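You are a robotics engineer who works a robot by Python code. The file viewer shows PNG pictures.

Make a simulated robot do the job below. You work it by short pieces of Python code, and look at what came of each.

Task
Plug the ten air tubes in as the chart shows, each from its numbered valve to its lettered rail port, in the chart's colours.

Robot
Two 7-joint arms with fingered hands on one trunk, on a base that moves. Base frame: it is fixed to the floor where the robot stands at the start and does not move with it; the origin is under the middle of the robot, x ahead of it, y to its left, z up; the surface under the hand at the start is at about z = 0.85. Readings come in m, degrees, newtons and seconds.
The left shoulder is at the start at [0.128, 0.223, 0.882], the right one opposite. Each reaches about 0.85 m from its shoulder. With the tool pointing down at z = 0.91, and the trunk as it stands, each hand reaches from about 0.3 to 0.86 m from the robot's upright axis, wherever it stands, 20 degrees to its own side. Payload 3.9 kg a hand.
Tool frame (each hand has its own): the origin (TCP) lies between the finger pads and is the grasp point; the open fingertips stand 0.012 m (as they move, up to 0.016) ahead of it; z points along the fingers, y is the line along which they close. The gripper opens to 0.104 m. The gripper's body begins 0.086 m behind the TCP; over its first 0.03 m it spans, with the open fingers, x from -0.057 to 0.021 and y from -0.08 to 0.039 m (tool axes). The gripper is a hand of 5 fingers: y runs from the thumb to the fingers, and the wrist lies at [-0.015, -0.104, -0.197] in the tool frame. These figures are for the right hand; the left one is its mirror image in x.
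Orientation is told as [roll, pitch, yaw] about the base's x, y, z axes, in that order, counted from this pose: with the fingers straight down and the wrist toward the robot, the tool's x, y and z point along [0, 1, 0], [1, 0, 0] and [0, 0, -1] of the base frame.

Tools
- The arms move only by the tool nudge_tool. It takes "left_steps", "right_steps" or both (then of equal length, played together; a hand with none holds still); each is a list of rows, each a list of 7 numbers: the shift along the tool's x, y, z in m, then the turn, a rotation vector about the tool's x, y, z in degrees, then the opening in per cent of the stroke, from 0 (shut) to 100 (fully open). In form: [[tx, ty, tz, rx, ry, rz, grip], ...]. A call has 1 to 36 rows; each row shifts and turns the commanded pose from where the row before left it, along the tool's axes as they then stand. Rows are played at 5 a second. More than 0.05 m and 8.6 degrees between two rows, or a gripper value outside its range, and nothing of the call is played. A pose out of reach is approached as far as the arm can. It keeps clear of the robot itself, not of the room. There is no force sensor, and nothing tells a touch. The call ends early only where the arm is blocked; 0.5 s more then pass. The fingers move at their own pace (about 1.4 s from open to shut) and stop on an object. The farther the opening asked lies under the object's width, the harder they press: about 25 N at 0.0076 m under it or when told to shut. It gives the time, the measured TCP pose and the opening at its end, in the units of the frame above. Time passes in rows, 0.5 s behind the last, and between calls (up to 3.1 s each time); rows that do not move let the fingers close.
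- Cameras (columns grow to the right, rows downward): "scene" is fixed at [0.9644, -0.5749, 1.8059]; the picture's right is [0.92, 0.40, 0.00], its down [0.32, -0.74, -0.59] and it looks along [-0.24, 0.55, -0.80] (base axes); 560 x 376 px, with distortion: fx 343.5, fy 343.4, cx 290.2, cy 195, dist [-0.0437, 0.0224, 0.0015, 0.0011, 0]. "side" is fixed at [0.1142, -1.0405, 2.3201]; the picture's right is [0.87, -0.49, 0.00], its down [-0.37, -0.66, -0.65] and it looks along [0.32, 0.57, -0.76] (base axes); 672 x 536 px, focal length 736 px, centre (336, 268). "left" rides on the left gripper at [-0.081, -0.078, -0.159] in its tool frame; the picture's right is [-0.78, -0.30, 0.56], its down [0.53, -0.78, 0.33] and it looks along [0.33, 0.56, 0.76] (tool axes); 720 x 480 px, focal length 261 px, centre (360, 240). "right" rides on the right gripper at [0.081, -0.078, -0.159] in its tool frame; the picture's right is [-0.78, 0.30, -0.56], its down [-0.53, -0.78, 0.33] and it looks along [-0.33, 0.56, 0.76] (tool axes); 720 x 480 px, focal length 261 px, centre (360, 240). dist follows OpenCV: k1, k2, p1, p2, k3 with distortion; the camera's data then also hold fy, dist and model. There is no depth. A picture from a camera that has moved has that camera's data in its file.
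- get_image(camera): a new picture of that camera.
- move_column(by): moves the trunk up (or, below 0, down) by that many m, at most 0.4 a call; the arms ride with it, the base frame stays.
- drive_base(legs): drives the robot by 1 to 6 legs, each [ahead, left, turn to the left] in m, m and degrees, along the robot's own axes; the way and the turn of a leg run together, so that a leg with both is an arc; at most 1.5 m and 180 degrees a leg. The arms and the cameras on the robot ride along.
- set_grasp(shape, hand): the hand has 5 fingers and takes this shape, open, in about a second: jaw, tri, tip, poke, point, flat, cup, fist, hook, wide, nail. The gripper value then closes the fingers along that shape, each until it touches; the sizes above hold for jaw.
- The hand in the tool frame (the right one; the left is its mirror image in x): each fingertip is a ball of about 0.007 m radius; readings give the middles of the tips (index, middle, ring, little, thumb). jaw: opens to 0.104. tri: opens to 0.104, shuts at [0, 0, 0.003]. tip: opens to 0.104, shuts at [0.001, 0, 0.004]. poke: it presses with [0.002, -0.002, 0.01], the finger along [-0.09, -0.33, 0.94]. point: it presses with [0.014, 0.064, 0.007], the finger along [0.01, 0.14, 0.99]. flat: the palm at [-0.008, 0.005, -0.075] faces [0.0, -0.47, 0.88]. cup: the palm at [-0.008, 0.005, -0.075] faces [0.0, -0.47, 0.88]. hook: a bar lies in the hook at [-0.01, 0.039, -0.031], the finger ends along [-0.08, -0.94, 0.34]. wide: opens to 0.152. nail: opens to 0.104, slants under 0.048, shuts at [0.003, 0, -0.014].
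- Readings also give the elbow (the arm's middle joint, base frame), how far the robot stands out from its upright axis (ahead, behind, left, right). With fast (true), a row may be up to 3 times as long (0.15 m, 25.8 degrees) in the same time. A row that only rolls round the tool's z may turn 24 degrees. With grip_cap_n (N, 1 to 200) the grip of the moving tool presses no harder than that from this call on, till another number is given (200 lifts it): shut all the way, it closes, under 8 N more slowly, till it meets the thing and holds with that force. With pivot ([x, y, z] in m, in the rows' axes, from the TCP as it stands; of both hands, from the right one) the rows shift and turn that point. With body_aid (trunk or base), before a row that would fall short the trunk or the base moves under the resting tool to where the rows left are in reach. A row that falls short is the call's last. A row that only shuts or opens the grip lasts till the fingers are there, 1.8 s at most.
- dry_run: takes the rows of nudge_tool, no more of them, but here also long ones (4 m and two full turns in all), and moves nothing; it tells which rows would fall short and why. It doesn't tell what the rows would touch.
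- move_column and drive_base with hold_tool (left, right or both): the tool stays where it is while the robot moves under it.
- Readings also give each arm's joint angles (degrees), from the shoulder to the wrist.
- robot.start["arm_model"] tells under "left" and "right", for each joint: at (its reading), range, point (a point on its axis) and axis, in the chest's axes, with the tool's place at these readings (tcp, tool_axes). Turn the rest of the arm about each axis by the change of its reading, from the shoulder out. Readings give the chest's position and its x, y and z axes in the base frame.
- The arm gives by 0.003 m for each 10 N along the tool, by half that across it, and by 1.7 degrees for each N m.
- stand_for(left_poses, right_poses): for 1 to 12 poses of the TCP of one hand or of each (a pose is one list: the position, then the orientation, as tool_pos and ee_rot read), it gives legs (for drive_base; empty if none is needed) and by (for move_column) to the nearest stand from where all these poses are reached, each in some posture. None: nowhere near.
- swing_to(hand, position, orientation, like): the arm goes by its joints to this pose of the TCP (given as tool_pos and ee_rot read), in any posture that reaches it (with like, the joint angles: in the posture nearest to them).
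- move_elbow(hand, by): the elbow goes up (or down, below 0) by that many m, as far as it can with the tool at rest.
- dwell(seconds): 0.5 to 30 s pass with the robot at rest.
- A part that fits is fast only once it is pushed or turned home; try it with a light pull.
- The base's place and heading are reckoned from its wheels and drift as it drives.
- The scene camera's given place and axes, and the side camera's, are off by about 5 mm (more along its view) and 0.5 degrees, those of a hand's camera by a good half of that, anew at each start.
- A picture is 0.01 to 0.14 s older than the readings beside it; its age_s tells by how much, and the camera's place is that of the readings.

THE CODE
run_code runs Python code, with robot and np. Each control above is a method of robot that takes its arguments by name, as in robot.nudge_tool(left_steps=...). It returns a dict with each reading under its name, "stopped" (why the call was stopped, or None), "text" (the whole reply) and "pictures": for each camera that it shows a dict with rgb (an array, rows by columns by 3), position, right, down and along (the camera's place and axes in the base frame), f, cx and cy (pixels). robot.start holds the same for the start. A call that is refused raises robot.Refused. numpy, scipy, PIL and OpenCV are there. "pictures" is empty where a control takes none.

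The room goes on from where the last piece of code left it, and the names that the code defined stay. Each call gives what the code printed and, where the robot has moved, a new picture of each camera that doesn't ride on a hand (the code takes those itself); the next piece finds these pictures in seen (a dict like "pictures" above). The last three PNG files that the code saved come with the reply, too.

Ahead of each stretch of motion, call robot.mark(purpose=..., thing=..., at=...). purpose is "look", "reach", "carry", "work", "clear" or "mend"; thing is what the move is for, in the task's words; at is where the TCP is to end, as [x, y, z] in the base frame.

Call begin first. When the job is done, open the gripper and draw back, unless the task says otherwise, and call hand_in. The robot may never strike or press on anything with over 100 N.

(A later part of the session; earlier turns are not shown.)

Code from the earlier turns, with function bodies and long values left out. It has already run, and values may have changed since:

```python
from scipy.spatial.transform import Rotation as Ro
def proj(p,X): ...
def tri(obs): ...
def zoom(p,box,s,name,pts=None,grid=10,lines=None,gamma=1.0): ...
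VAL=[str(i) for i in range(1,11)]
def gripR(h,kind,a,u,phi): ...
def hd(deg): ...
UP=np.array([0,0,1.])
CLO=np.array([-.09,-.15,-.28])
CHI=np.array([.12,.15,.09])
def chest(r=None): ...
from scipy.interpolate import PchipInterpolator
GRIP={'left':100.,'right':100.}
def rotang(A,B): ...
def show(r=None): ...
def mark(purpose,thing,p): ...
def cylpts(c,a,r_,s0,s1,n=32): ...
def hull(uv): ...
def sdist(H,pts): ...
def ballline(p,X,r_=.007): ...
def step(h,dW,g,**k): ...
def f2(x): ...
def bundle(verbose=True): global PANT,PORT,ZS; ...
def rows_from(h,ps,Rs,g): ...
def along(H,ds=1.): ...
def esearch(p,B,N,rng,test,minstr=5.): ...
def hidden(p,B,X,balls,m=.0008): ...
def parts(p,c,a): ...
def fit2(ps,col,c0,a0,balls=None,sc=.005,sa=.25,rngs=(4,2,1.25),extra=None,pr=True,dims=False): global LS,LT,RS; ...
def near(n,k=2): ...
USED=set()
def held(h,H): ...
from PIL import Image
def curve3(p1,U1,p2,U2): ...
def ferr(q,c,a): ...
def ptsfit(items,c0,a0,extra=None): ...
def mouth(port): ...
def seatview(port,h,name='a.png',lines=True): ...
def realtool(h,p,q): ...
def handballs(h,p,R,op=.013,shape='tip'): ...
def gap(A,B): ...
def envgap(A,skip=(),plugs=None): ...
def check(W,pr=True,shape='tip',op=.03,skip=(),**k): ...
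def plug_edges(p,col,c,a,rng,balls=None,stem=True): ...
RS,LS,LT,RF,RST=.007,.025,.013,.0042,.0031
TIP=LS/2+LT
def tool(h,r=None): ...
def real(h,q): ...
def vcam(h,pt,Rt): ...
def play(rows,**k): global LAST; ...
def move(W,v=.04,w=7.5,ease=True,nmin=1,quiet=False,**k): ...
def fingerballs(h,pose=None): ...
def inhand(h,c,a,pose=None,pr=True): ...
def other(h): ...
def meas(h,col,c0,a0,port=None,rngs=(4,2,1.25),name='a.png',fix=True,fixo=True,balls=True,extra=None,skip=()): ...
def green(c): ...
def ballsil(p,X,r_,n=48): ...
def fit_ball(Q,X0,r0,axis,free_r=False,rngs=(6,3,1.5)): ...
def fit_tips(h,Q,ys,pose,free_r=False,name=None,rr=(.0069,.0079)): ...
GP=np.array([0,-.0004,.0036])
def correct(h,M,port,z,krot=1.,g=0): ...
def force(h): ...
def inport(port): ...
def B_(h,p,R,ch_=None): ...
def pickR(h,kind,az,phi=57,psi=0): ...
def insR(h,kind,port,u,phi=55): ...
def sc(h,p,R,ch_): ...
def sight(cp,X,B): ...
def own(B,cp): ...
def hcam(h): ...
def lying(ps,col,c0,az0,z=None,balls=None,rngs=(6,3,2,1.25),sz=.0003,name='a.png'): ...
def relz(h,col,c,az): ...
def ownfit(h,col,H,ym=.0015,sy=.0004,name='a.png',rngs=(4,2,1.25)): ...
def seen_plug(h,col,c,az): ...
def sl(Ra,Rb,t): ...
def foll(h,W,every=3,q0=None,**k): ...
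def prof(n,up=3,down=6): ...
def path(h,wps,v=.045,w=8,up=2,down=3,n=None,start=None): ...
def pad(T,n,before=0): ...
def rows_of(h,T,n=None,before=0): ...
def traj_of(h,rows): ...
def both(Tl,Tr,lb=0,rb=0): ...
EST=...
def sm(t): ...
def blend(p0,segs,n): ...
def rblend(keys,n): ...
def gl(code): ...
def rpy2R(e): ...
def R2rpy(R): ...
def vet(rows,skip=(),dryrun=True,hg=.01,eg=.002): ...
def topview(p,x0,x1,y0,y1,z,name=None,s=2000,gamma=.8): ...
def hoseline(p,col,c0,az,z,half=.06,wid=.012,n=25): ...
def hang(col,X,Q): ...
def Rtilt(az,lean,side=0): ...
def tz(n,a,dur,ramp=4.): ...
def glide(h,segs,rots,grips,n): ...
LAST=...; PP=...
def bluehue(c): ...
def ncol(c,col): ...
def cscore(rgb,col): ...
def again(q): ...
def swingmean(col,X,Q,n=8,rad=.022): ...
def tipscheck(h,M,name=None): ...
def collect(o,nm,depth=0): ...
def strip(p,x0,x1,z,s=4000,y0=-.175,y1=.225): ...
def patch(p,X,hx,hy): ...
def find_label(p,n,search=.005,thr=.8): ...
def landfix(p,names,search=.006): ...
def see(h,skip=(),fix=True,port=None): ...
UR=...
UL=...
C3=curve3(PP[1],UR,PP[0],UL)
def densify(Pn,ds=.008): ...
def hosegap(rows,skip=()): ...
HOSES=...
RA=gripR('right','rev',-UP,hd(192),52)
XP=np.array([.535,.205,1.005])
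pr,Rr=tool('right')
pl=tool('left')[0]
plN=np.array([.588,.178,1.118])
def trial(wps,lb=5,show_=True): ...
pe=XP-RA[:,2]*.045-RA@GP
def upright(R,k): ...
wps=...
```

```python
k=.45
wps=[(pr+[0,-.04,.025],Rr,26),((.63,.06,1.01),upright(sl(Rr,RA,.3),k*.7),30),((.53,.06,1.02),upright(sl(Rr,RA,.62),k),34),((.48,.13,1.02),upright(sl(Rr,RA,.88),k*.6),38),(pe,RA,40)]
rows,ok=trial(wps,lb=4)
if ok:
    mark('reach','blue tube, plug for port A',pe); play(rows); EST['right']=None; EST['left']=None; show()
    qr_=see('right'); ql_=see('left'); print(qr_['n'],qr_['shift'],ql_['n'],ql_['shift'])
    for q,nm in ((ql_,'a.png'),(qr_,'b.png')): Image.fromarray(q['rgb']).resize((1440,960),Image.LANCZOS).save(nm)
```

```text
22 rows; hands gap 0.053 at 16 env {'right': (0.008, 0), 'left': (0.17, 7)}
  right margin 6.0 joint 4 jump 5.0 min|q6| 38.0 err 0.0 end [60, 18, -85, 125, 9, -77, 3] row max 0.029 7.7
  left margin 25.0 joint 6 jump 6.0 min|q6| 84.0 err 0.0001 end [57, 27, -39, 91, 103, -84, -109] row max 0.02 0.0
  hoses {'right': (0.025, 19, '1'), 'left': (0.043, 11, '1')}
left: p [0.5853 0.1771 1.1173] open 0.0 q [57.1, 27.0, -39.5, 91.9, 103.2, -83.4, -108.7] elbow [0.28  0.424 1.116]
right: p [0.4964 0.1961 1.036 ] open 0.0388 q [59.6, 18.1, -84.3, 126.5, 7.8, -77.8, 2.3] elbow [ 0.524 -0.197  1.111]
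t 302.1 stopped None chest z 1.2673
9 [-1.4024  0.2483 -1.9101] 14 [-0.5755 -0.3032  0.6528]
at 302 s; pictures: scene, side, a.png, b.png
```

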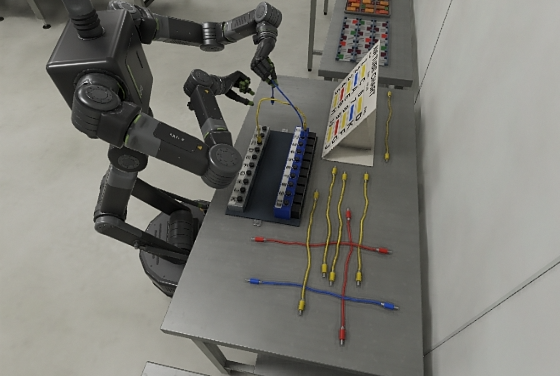

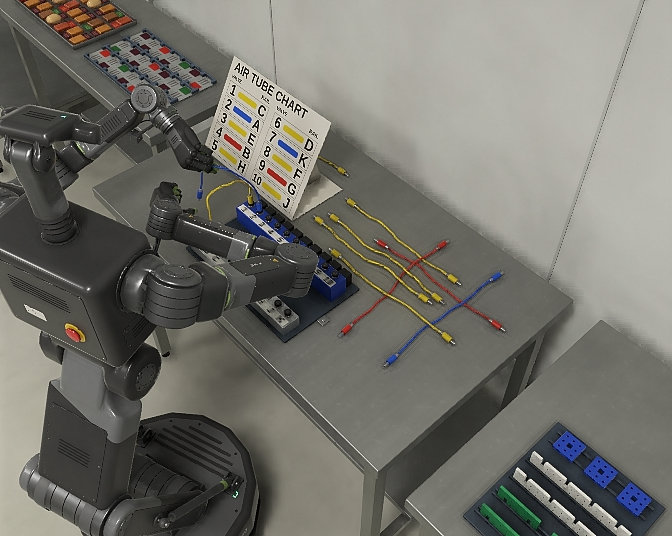

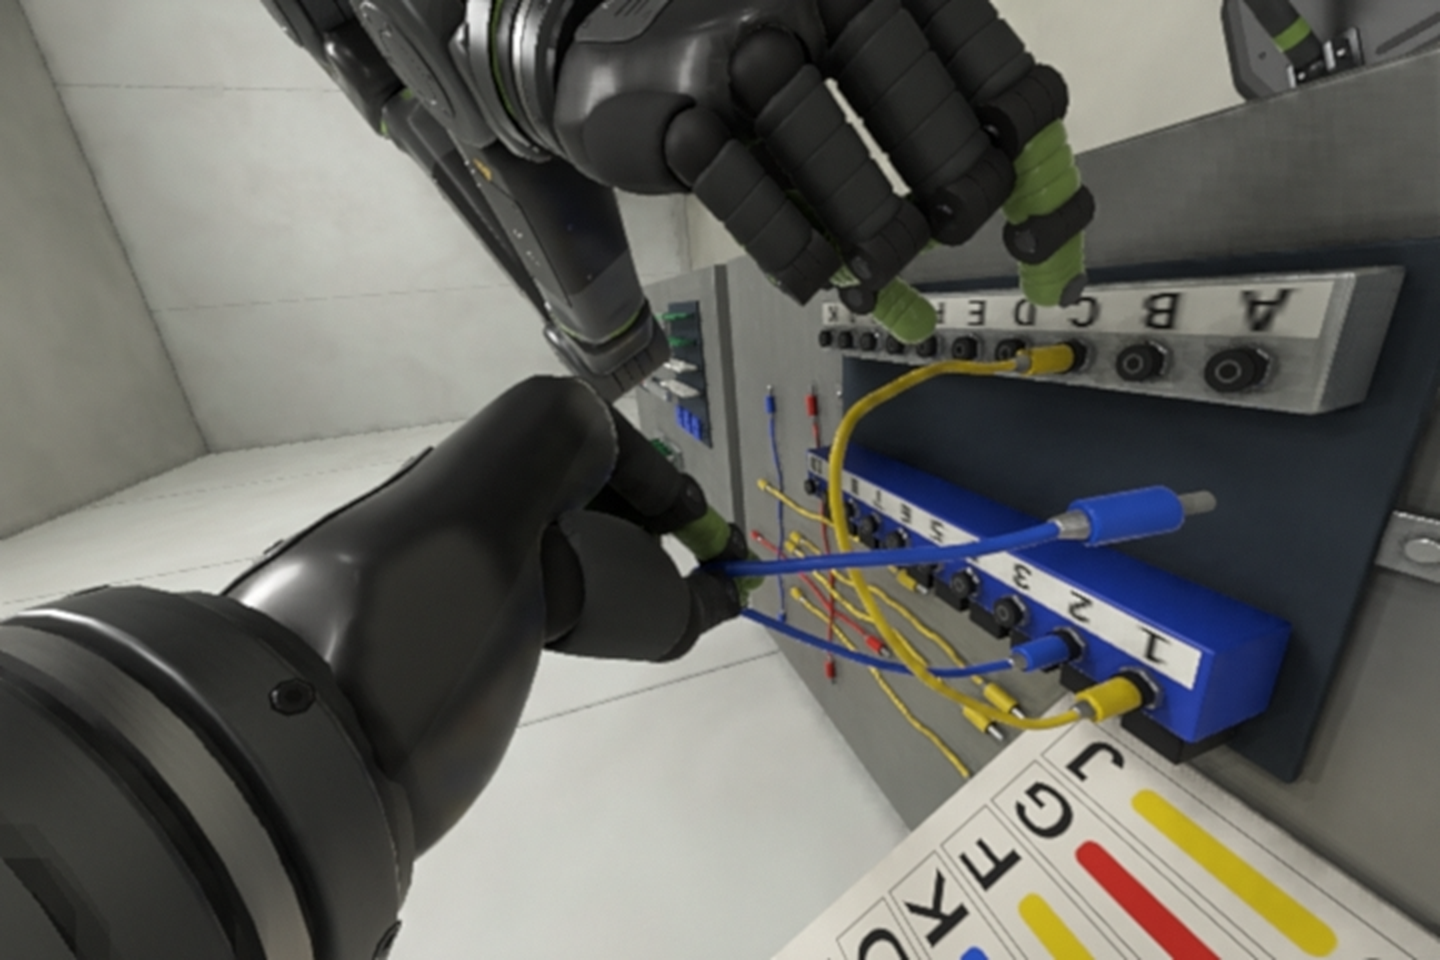

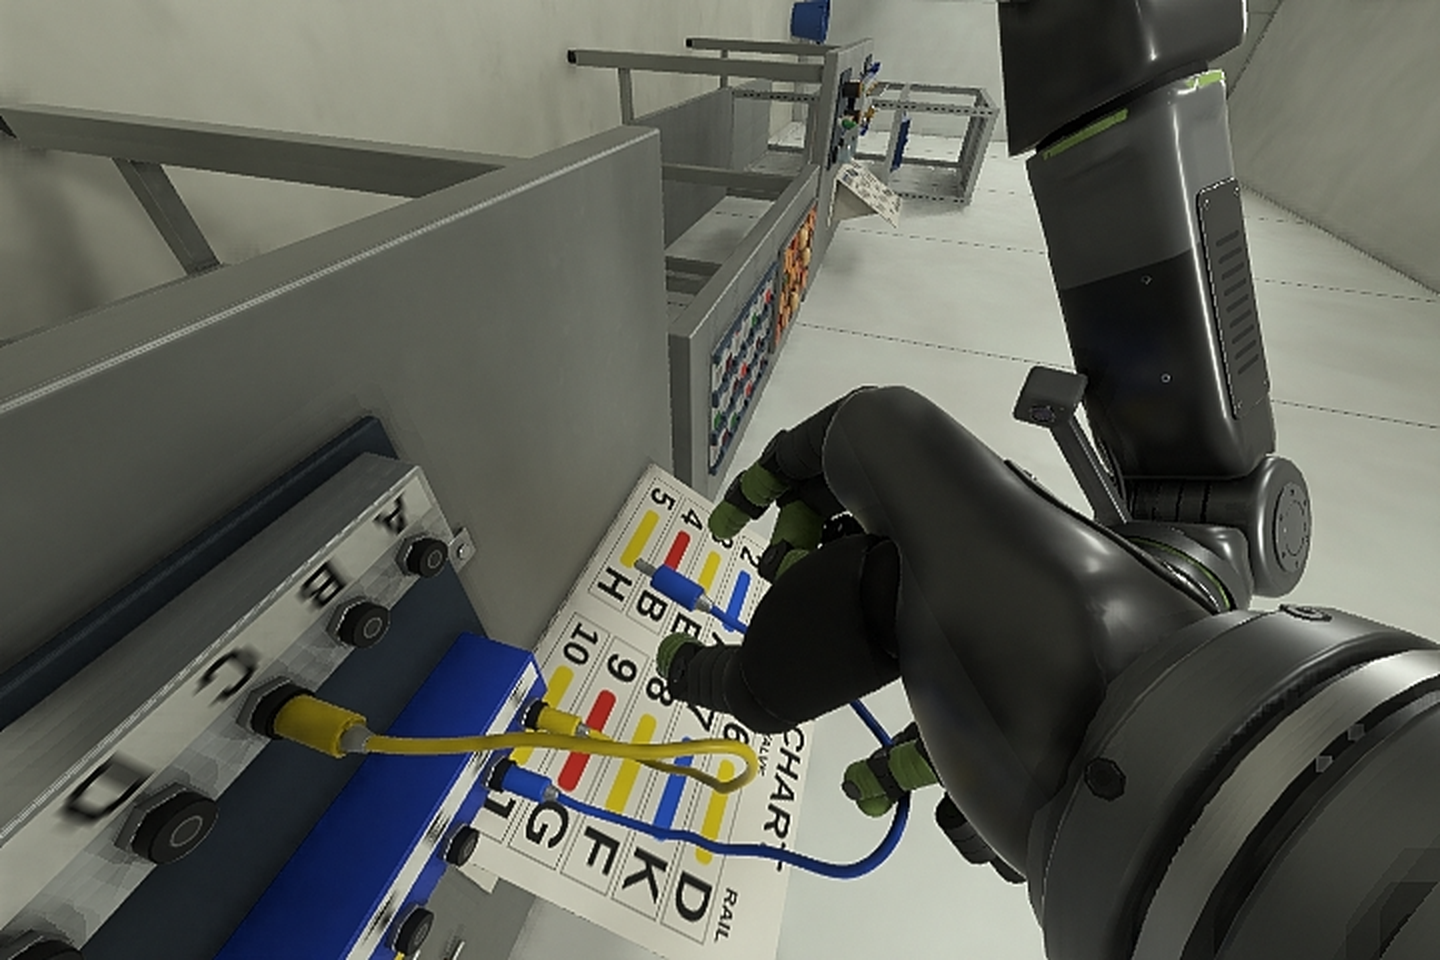

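```python
X_,e=tri([(ql_,np.array([565,258.])),(qr_,np.array([338,294.]))]); print(X_,e)
XP,U=swingmean('B',X_,[qr_,ql_],n=4)
c_,a_,Es=fit2([again(qr_),again(ql_)],'B',XP,-UP,None); print((c_-XP)*1e3)
def approach(h,XP,Rg,n=8,gend=19,g1=32,lat=3):
    pe=XP+UP*.0015-Rg@GP; d=pe-tool(h)[0]; dx=(d@Rg[:,1])*Rg[:,1]; m=n-2
    return pe,{h:glide(h,[(dx,0,lat,lat/2),(d-dx,0,m,m/2)],[(Rg,0,m,m/2)],[(m-2,min(GRIP[h],g1+8)),(m,g1-4),(n,gend)],n)}
pe,rows=approach('right',c_ if np.linalg.norm(c_-XP)<.005 else XP,RA)
if vet(rows) and hosegap(rows)>0:
    mark('reach','blue tube, plug for port A',pe); play(rows); show()
    M=meas('right','B',c_,-UP); TC=tipscheck('right',M,'b.png')
```

```text
[0.5647 0.2361 1.0064] [-0.4583  0.3041 -0.4465 -0.9894]
rest [0.5638 0.2366 1.0061] res [-0.9 -2.  -0.9  0.6] swing mm [[0.0, 0.0], [0.3, 0.2]] [4, 4]
fit [0.5642 0.2352 1.0077] [-0.076  0.266 -0.961] [[64, 31, 0], [121, 53, 16]] [[-0.21, -0.11, None], [-0.3, 0.04, 0.19]]
[ 0.4159 -1.3802  1.5479]
8 rows; hands gap 0.023 at 5 env {'right': (0.103, 5)}
  right margin 18.0 joint 4 jump 4.0 min|q6| 63.0 err 0.0001 end [61, 17, -83, 110, 12, -63, -1] row max 0.022 0.1
  hoses {'right': (0.024, 5, '1')}
left: p [0.5854 0.1774 1.1172] open 0.0 q [57.1, 27.1, -39.5, 92.0, 103.2, -83.4, -108.7] elbow [0.28  0.424 1.116]
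right: p [0.5608 0.2357 1.0113] open 0.0182 q [61.4, 17.0, -83.3, 110.8, 11.7, -63.7, -1.1] elbow [ 0.528 -0.188  1.117]
t 304.8 stopped None chest z 1.2671
fit [0.5659 0.2388 1.0065] [-0.082  0.277 -0.957] [[50, 43, 0], [23, 0, 0]] [[0.01, -0.03, None], [0.02, None, None]]
right in hand: c [0.3 2.4 8.2] a [0.766 0.289 0.574] phi 53.1 | outward 3.5 along 3.7
cams [(7, [-0.1, 1.1, -1.8]), (6, [-0.1, 0.5, 0.8])] open 0.0182
tip [-0.6 18.   4. ] 6.9 [29, 21]
tip [  8.3 -24.1 -16.3] 7.9 [28, 0]
plug outward of index, thumb [ 2.9 24.4] along [-1.4 15.6] y 4.0
at 305 s; pictures: scene, side, a.png, b.png
```

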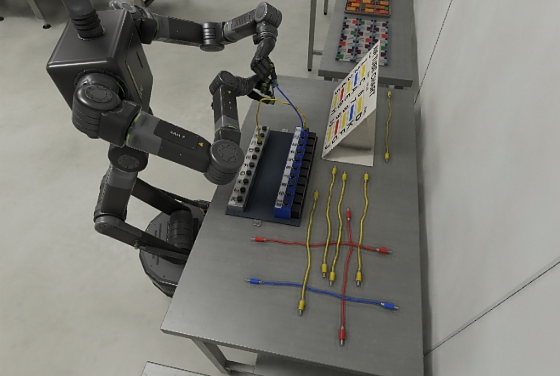

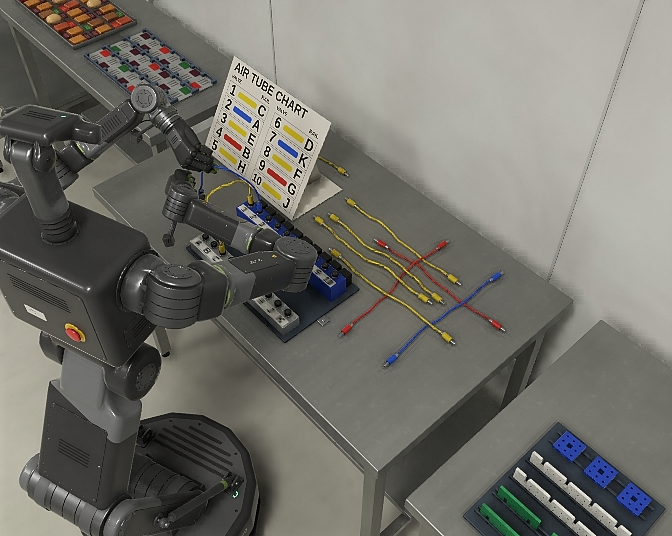

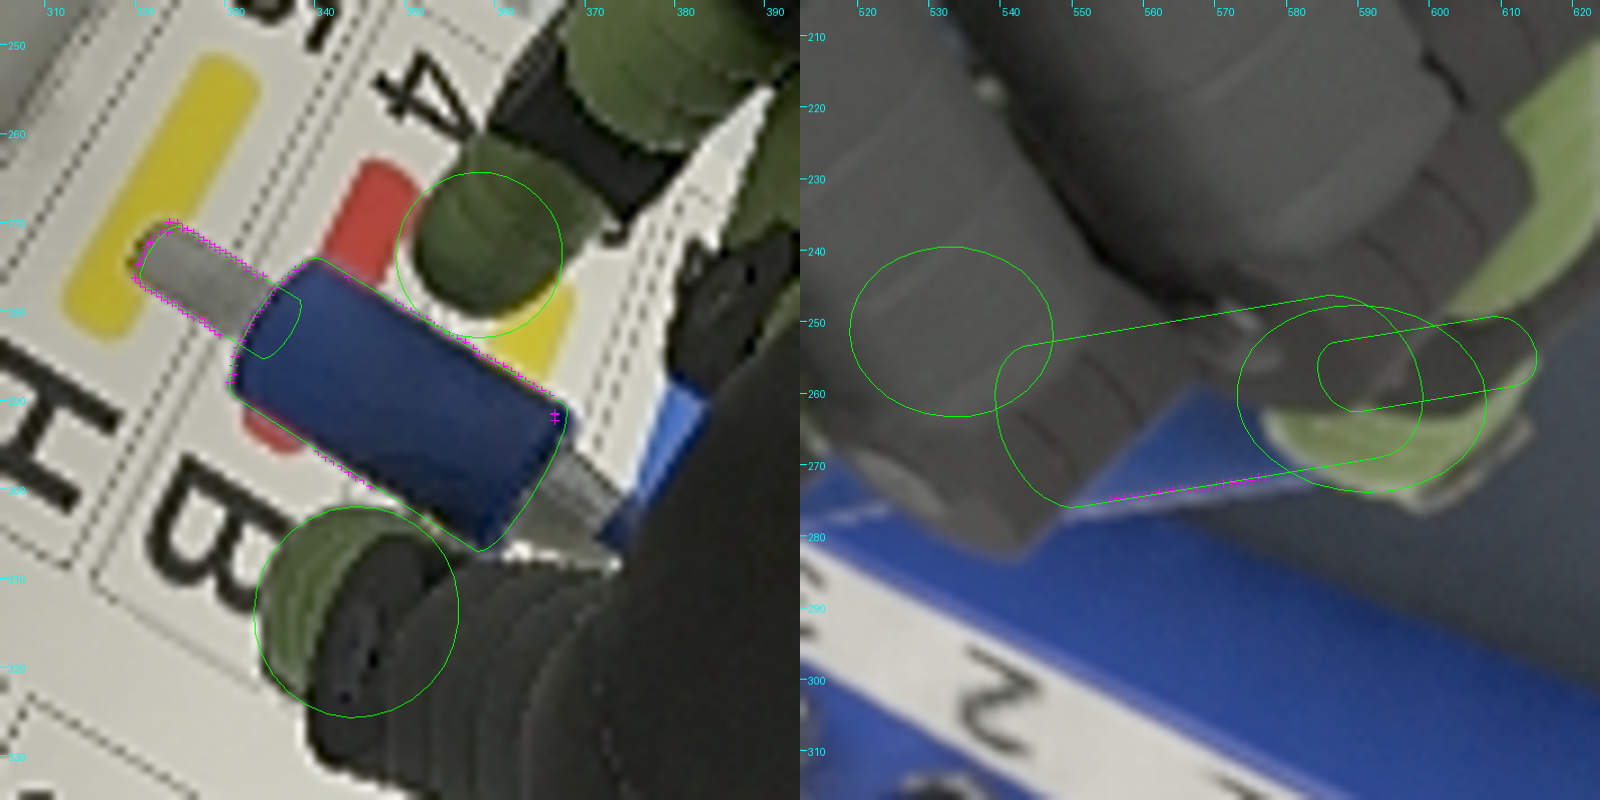

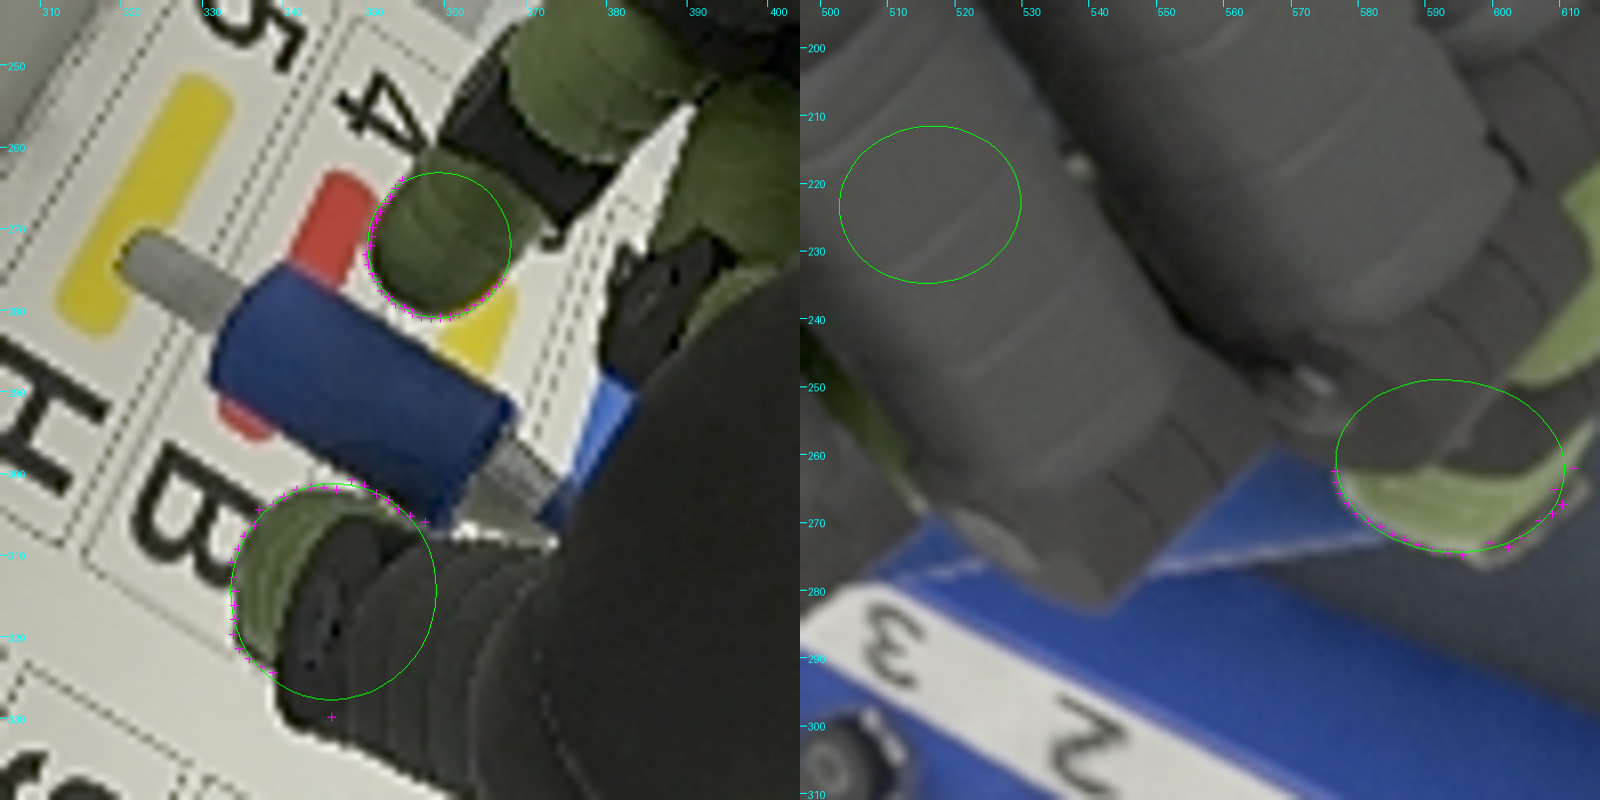

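```python
ims=[zoom(again(ql_),(535,245,595,290),7.5,None,gamma=.65) for i in range(4)]
W_=Image.new('RGB',(1800,338))
for k,i in enumerate(ims): W_.paste(i,(k*450,0))
W_.save('a.png')
Rg=gripR('right','rev',M['a']*.7-UP*.3,hd(192),53); pe=M['c']-M['a']*.0015-Rg@GP
rows={'right':glide('right',[(pe-tool('right')[0],0,3,1.5)],[(Rg,0,3,1.5)],[],3)}; vet(rows,dryrun=False); hosegap(rows)
for Rq,pq in ((tool('right')[1],tool('right')[0]),(Rg,pe)):
    B=handballs('right',pq,Rq,.02); B=B[np.linalg.norm(B[:,:3]-pq,axis=1)>.035]; print([round(float(sight(ql_['position'],M['c']+M['a']*s,B)),4) for s in(-.012,0,.012,.025)])
```

```text
3 rows; hands gap 0.023 at 0 env {'right': (0.1, 2)}
  right margin 33.0 joint 4 jump 6.0 min|q6| 53.0 err 0.0 end [55, 21, -80, 111, 2, -53, 6] row max 0.002 6.6
  hoses {'right': (0.017, 2, '1')}
[0.0021, 0.0043, 0.0069, 0.0028]
[0.0054, 0.0073, 0.0014, -0.001]
at 307 s; pictures: a.png
```

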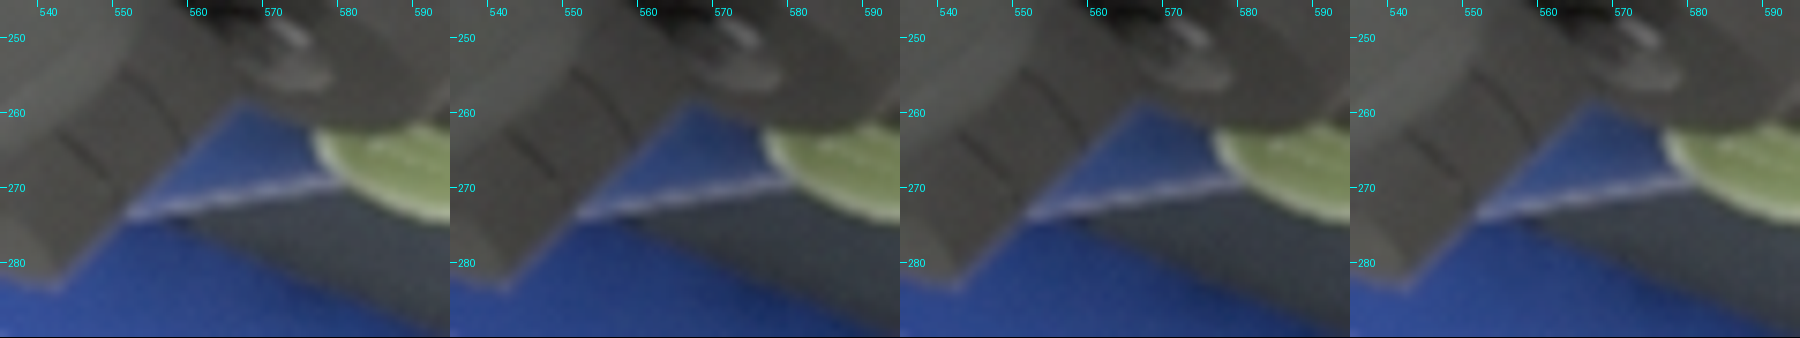

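```python
pt,Rt=real('right',qr_); B=handballs('right',pt,Rt,.04); B=B[np.linalg.norm(B[:,:3]-pt,axis=1)<.1]
zoom(ql_,(300,0,580,200),5.5,'a.png',lines=[ballline(ql_,b[:3],b[3]) for b in B[::1]],gamma=.6); print(np.array(LAST['right_fingertips']))
print(Rt.T@(ql_['position']-pt))
```

```text
[[-0.0002  0.0163  0.004 ]
 [-0.009  -0.0039 -0.0475]
 [-0.0255 -0.0071 -0.055 ]
 [-0.0356 -0.0083 -0.0619]
 [ 0.0001 -0.0174  0.0026]]
[-0.1173  0.142  -0.0584]
at 307 s; pictures: a.png
```

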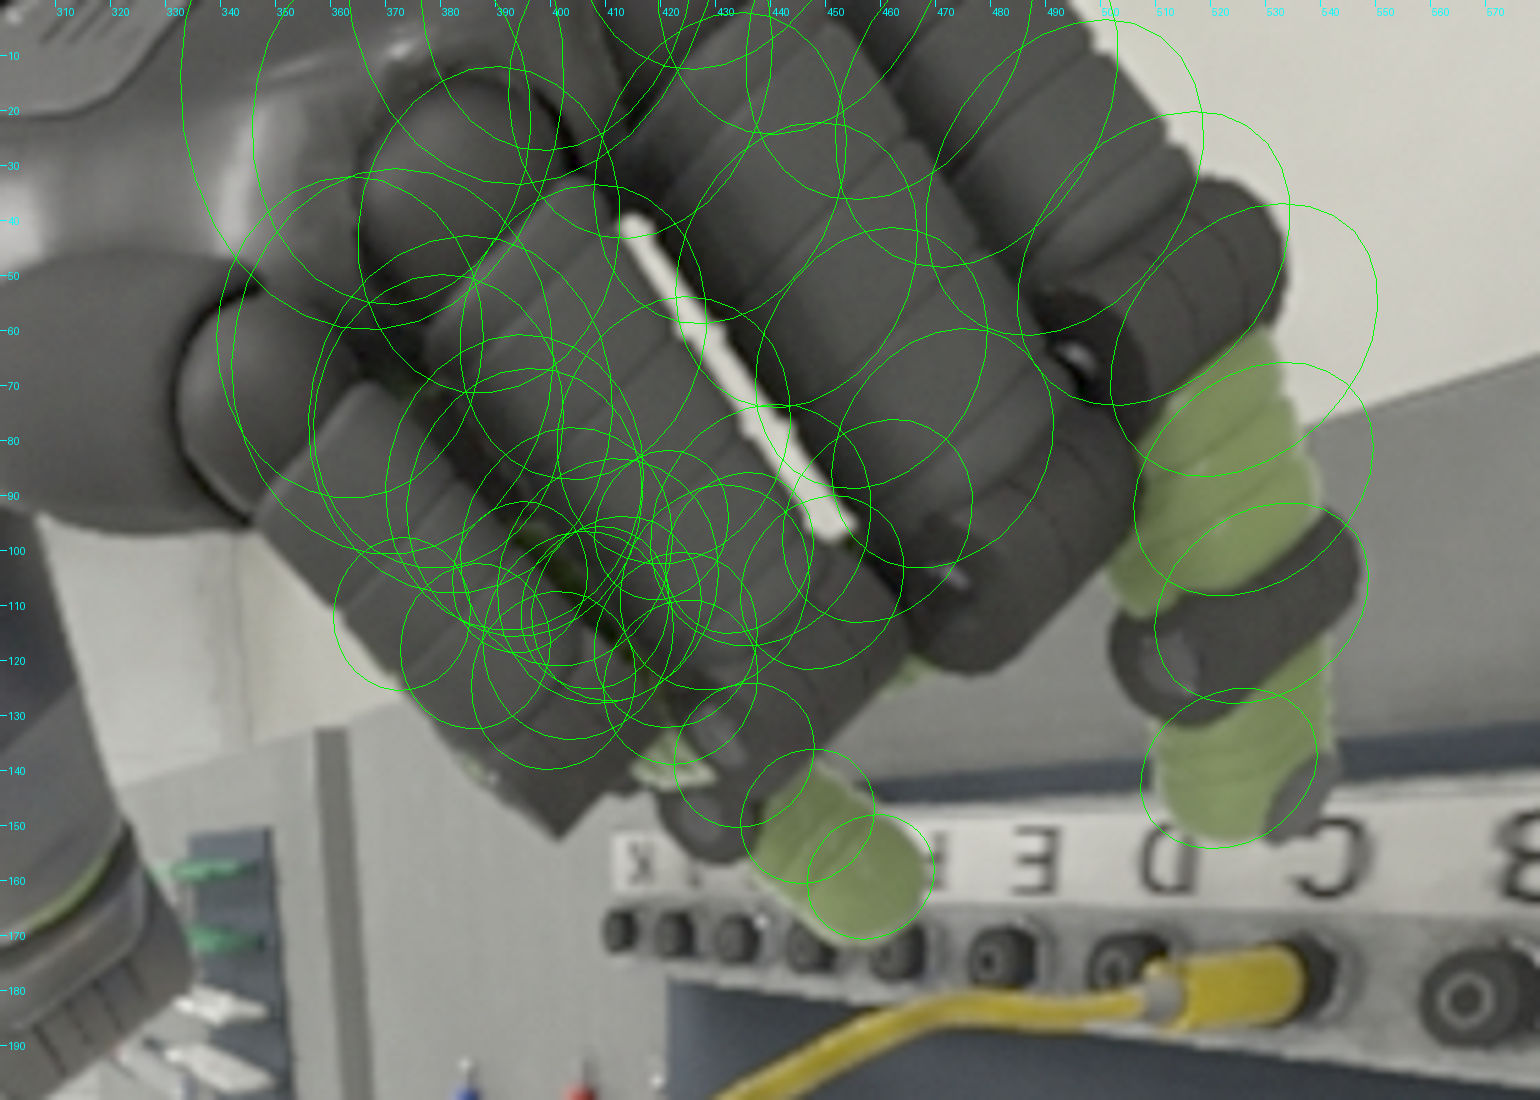

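```python
def handballs(h,p,R,op=.013,shape='tip'):
    s=1 if h=='right' else -1; y=op/2+.007; L=[]
    def ch(*pts):
        for (a,ra),(b,rb) in zip(pts[:-1],pts[1:]):
            n=max(2,int(np.linalg.norm(np.subtract(a,b))/.009)+1)
            for t in np.linspace(0,1,n): L.append([*(np.array(a)*(1-t)+np.array(b)*t),ra*(1-t)+rb*t])
    ch(((0,-y,.003),.008),((0,-y-.005,-.02),.0098),((.002,-y*.7-.018,-.045),.011),((0,-.035,-.075),.019),((-.005,-.04,-.105),.022))
    ch(((0,y,.004),.0074),((.001,y+.011,-.01),.009),((.002,y*.8+.025,-.032),.0095),((.008,.027,-.085),.012))
    for x,z in [(-.009,-.048),(-.0255,-.055),(-.038,-.062)]:
        ch(((x,-.006,z),.0072),((x*1.03,.004,z+.013),.008),((x*1.12,.023,z+.017),.0092),((x*1.2,.027,-.088),.011))
    for x in(-.04,-.018,.004): ch(((x,.012,-.095),.017),((x*.8-.003,-.025,-.118),.021))
    ch(((-.015,-.04,-.13),.033),((-.015,-.104,-.197),.046))
    ch(((.02,-.085,-.17),.012),((.07,-.085,-.17),.01)); L.append([.083,-.081,-.166,.024])
    L=np.array(L); L[:,0]*=s; return np.c_[L[:,:3]@R.T+p,L[:,3]]
Rg=gripR('right','rev',a_*.85-UP*.15,hd(192),56); pe=c_-a_*.0015-Rg@GP
rows={'right':glide('right',[(pe-tool('right')[0],0,4,2)],[(Rg,0,4,2)],[],4)}
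if vet(rows) and hosegap(rows)>0:
    play(rows); M=meas('right','B',c_,a_); print(((M['c']-c_)*1e3).round(1))
```

```text
4 rows; hands gap 0.024 at 0 env {'right': (0.099, 3)}
  right margin 32.0 joint 4 jump 7.0 min|q6| 53.0 err 0.0002 end [52, 21, -80, 112, -5, -53, 8] row max 0.001 5.3
  hoses {'right': (0.016, 3, '1')}
fit [0.5645 0.2351 1.0081] [-0.093  0.262 -0.961] [[55, 51, 0], [18, 0, 6]] [[-0.11, -0.14, None], [-0.03, None, 0.29]]
right in hand: c [ 0.5 -0.1  4.5] a [0.839 0.04  0.543] phi 57.1 | outward 0.5 along 0.9
cams [(5, [-0.0, 1.6, -0.4]), (7, [0.1, 0.2, 1.0])] open 0.0192
[ 0.3 -0.1  0.4]
at 308 s; pictures: scene, side, a.png
```

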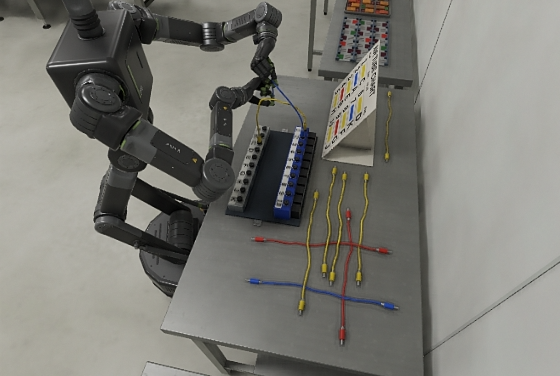

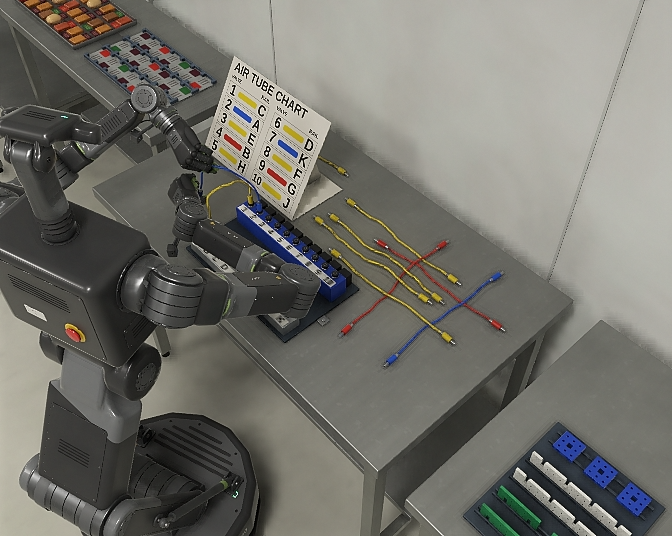

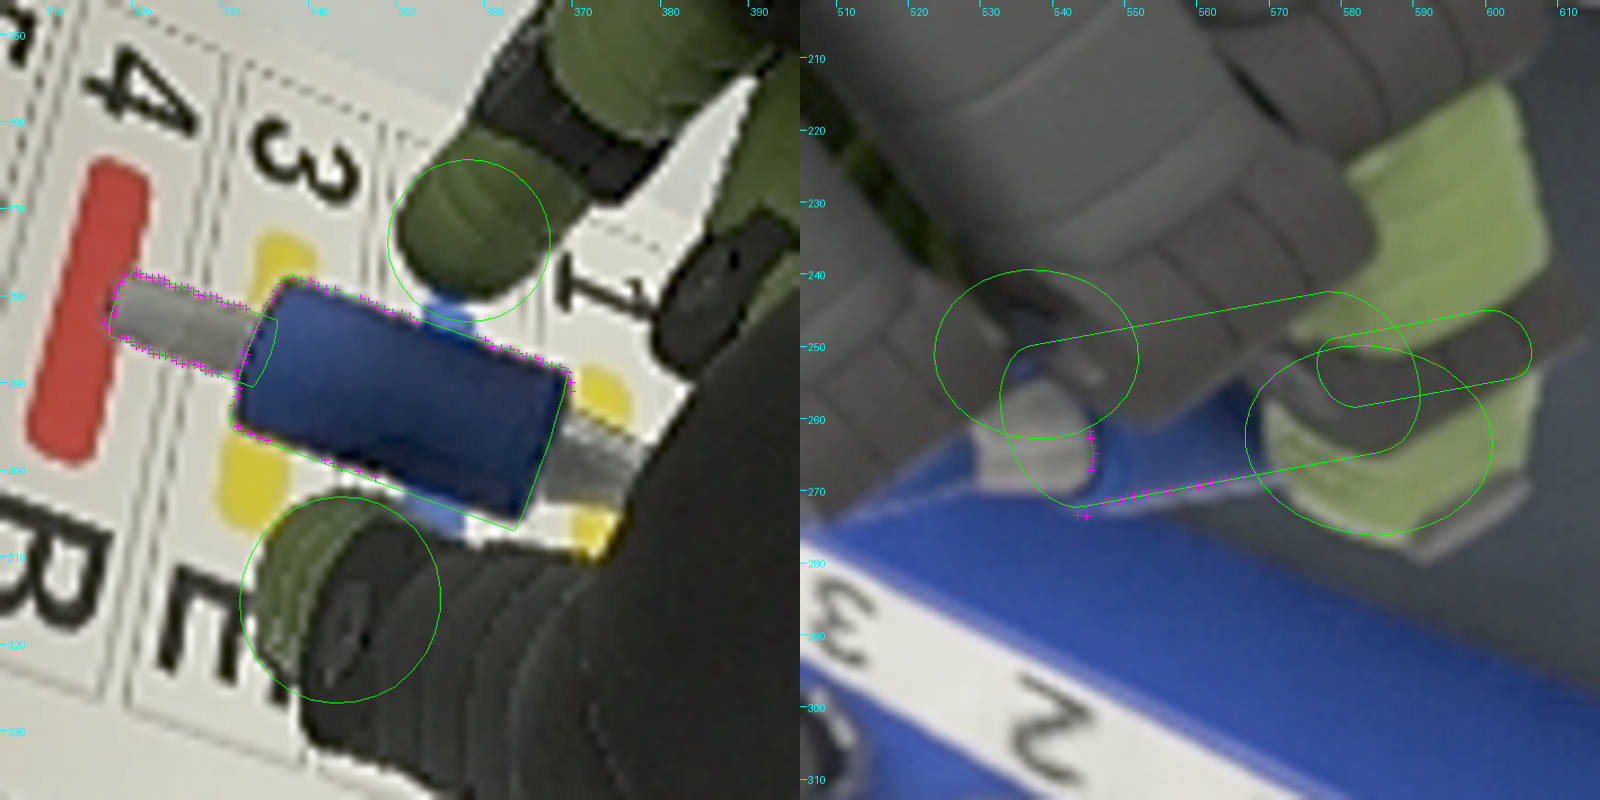

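```python
pt,Rt=M['pose']; nn=np.cross(M['a'],Rt[:,1]); nn/=np.linalg.norm(nn); nn*=np.sign(nn@Rt[:,2])
play({'right':[step('right',nn*.0007-M['a']*.0006,19),step('right',(0,0,0),0)]},grip_cap_n=12)
M=meas('right','B',M['c'],M['a'],name='b.png')
pe,Re,_=correct('right',M,'A',.005); d=pe-tool('right')[0]; n=9
RL2=gripR('left','rev',-UP,hd(122),48); dl=np.array([.595,.245,1.135])-tool('left')[0]
rows={'right':glide('right',[((d[0],d[1],0),1.5,6.5,3),((0,0,d[2]),2,7,3)],[(Re,1,7,2)],[],n),'left':glide('left',[(dl,1.5,7,3)],[(RL2,2,7,2)],[(1,15),(2,30)],n)}
if abs(inhand('right',M['c'],M['a'],pr=False)[0][2]-.0036)<.0025 and vet(rows) and hosegap(rows)>-.002:
    mark('carry','blue tube, plug for port A',pe); play(rows); show()
    M=meas('right','B',*held('right',M['H']),port='A')
```

```text
fit [0.5642 0.2362 1.0091] [-0.05   0.253 -0.966] [[63, 50, 0], [12, 23, 0]] [[-0.14, -0.11, None], [-0.08, 0.9, None]]
right in hand: c [1.6 1.3 4. ] a [0.816 0.021 0.578] phi 54.7 | outward -0.6 along 1.6
cams [(5, [-0.5, 0.9, -0.7]), (8, [0.1, 0.4, 0.7])] open 0.0083
9 rows; hands gap 0.028 at 1 env {'right': (0.024, 8), 'left': (0.173, 1)}
  right margin 29.0 joint 4 jump 2.0 min|q6| 52.0 err 0.0001 end [50, 22, -88, 113, -5, -61, 2] row max 0.022 3.0
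  left margin 4.0 joint 6 jump 7.0 min|q6| 83.0 err 0.0001 end [70, 21, -41, 60, 113, -111, -138] row max 0.016 4.6
  hoses {'right': (0.014, 0, '1'), 'left': (0.042, 1, '1')}
left: p [0.593  0.2429 1.136 ] open 0.031 q [70.3, 23.3, -44.2, 62.0, 115.7, -108.5, -137.3] elbow [0.321 0.419 1.18 ]
right: p [0.5352 0.1959 0.9361] open 0.0083 q [49.5, 21.8, -88.2, 113.1, -5.9, -61.1, 2.1] elbow [ 0.494 -0.225  1.067]
t 312.4 stopped None chest z 1.2689
fit [0.5366 0.1966 0.9318] [-0.011 -0.055 -0.998] [[56, 50, 0], [18, 12, 8]] [[0.0, -0.16, None], [-0.34, -0.14, -0.3]]
right in hand: c [2.1 1.6 4. ] a [ 0.829 -0.032  0.559] phi 56.0 | outward -0.8 along 1.9
tip - port [-0.9 -1.   4.3] tilt 3.2 cams [(6, [-0.8, 0.1, -1.2]), (7, [0.4, -0.9, 0.4])] open 0.0083
at 312 s; pictures: scene, side, b.png, a.png
```

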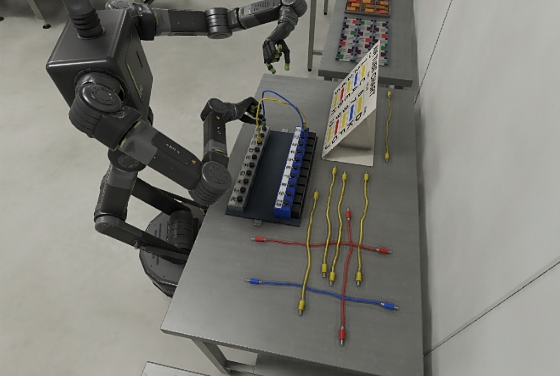

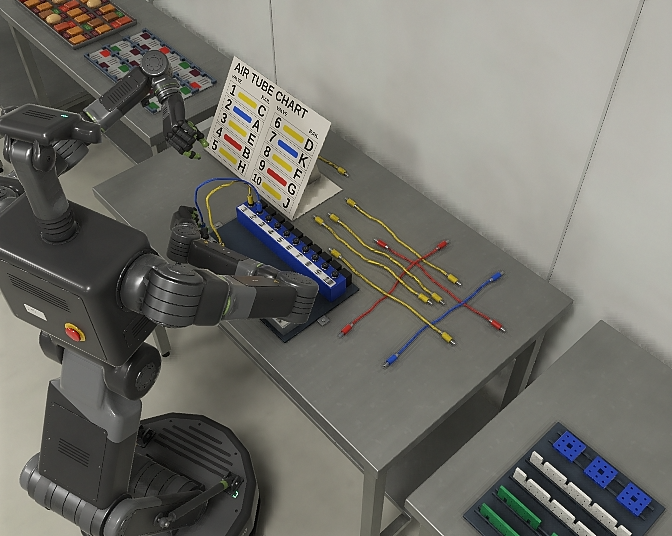

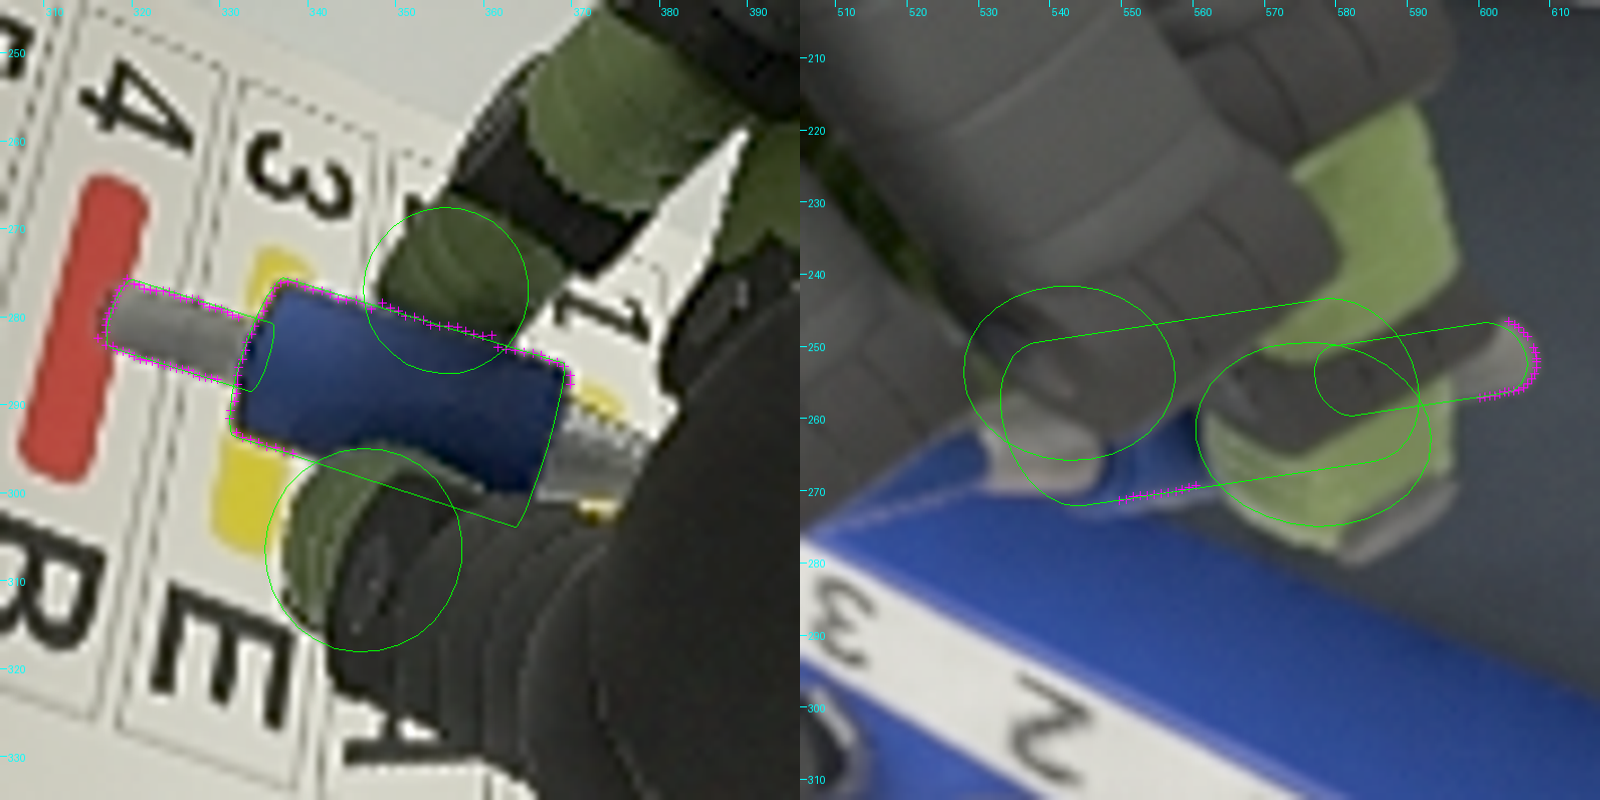

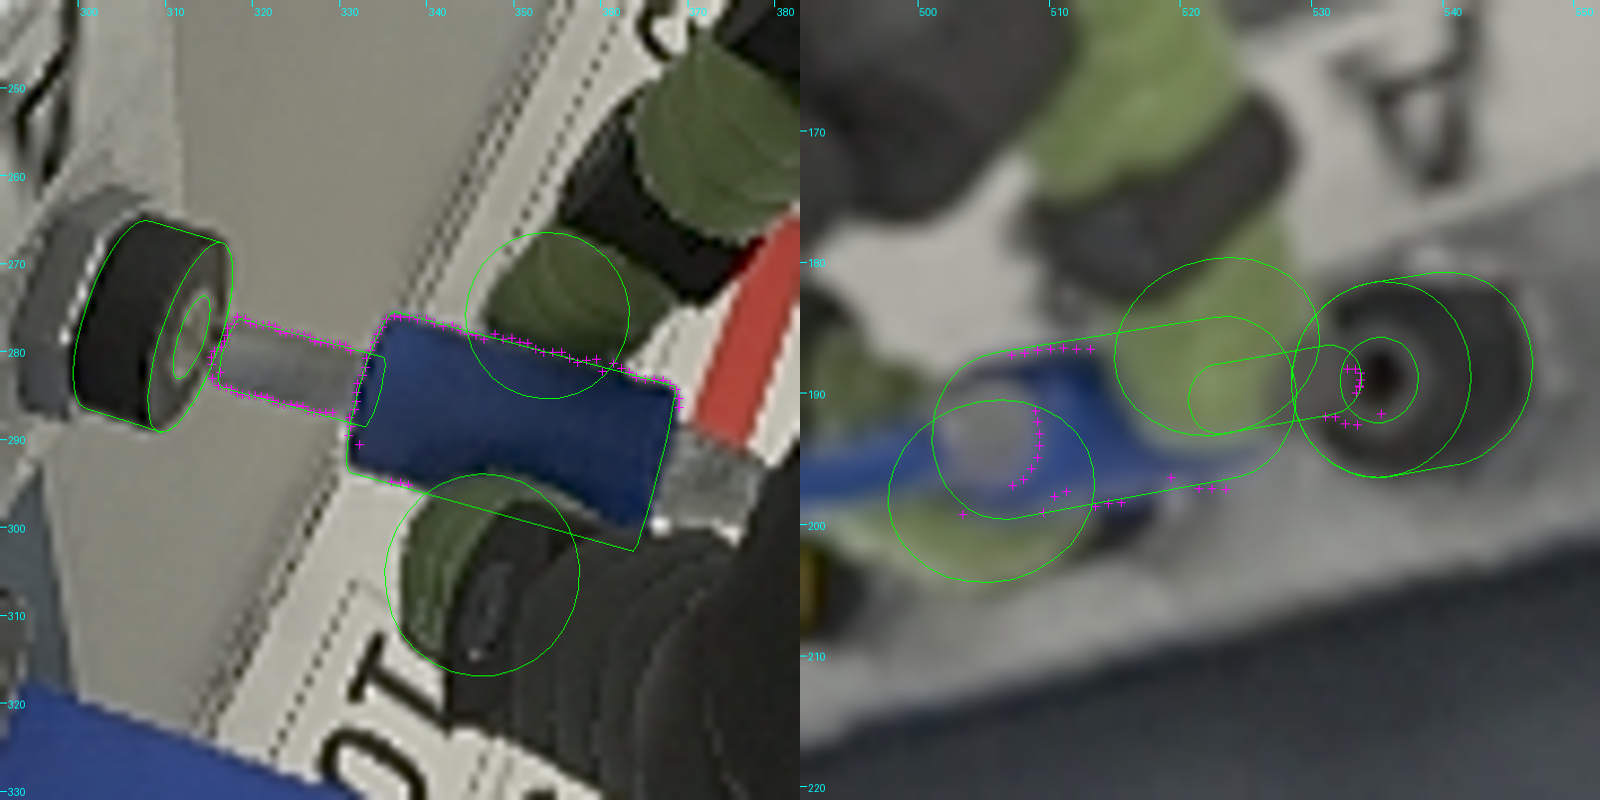

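```python
def plug_edges(p,col,c,a,rng,balls=None,stem=True):
    Hs=parts(p,c,a); fer=hull(proj(p,np.r_[cylpts(c,a,RF,-LS/2,-LS/2,16),cylpts(c,a,.0036,-LS/2-.007,-LS/2-.014,16)])); out=[]
    v=c-p['position']; rear=(v@a)/np.linalg.norm(v)
    B,N=along(Hs[0]); k=~hidden(p,B,c,balls)&((sdist(fer,B)>1)|(rear<.1))
    out.append(esearch(p,B[k],N[k],rng,lambda I,Oo:(ncol(I,col)>.22)&((ncol(Oo,col)<.55*ncol(I,col))&(ncol(Oo,col)<.25)|(Oo.max(-1)<.45*I.max(-1)))))
    B,N=along(Hs[1],.7); k=(sdist(Hs[0],B)>1.8)&~hidden(p,B,c+a*.018,balls)&stem
    tip=c+a*TIP; n_=min(PORT,key=lambda n:np.linalg.norm(PORT[n][:2]-tip[:2]))
    if np.linalg.norm(PORT[n_][:2]-tip[:2])<.008 and tip[2]<PORT[n_][2]+.0005:   # the part inside the port is not seen
        t_=(PORT[n_][2]-c[2])/a[2]; k&=(t_>LS/2+.002)&(sdist(hull(proj(p,cylpts(c,a,RST+.001,LS/2,max(t_,LS/2+.001),20))),B)<0)&(sdist(hull(proj(p,cylpts(c,a,RST+.0006,t_,t_,20)[:20])),B)>.5)
    out.append(esearch(p,B[k],N[k],min(rng,1.5),lambda I,Oo:(ncol(I,col)<.2)&(green(I)<.06)&(I.max(-1)>40),8.))
    B,N=along(Hs[2]); da=proj(p,c+a*.005)[0]-proj(p,c)[0]; k=(N@da/np.linalg.norm(da)>.05)&(rear>.45)&~hidden(p,B,c-a*.012,balls)
    out.append(esearch(p,B[k],N[k],min(rng,2),lambda I,Oo:(ncol(Oo,col)>.3)&(ncol(I,col)<.7*ncol(Oo,col))))
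    return out
pe,Re,_=correct('right',M,'A',.0018,krot=.7)
move({'right':[(pe,Re,0)]},nmin=2,quiet=True,grip_cap_n=25)
M=meas('right','B',*held('right',M['H']),port='A',name='b.png')
def push1(h,col,M,port,lim=.0018):
    e=M['err']
    if np.linalg.norm(e[:2])>lim: print('not pushed'); return M
    mark('work',f'{NAME[col]} tube into '+('valve ' if port in VAL else 'port ')+port,tool(h)[0]-UP*.014); z=.0100+e[2]-.0007
    play({h:[step(h,(-e[0]*.8,-e[1]*.8,-.0007),0)]+[step(h,(0,0,-z*k),0) for k in(.19,.27,.27,.27)]})
    M=meas(h,col,PORT[port]+UP*(TIP-.006),M['a'],port=port,fix=False,fixo=False); M['give']=force(h); return M
NAME={'Y':'yellow','R':'red','B':'blue'}
M=push1('right','B',M,'A')
```

```text
fit [0.5384 0.1968 0.9286] [-0.018  0.056 -0.998] [[59, 46, 0], [22, 0, 8]] [[-0.09, -0.11, None], [0.02, None, -1.04]]
right in hand: c [2.8 1.5 4.1] a [0.83  0.042 0.556] phi 56.2 | outward -1.1 along 2.7
tip - port [0.8 2.1 1.1] tilt 3.4 cams [(3, [1.1, 0.5, -1.8]), (9, [0.1, -1.3, 0.2])] open 0.0068
not pushed
at 314 s; pictures: scene, side, b.png
```

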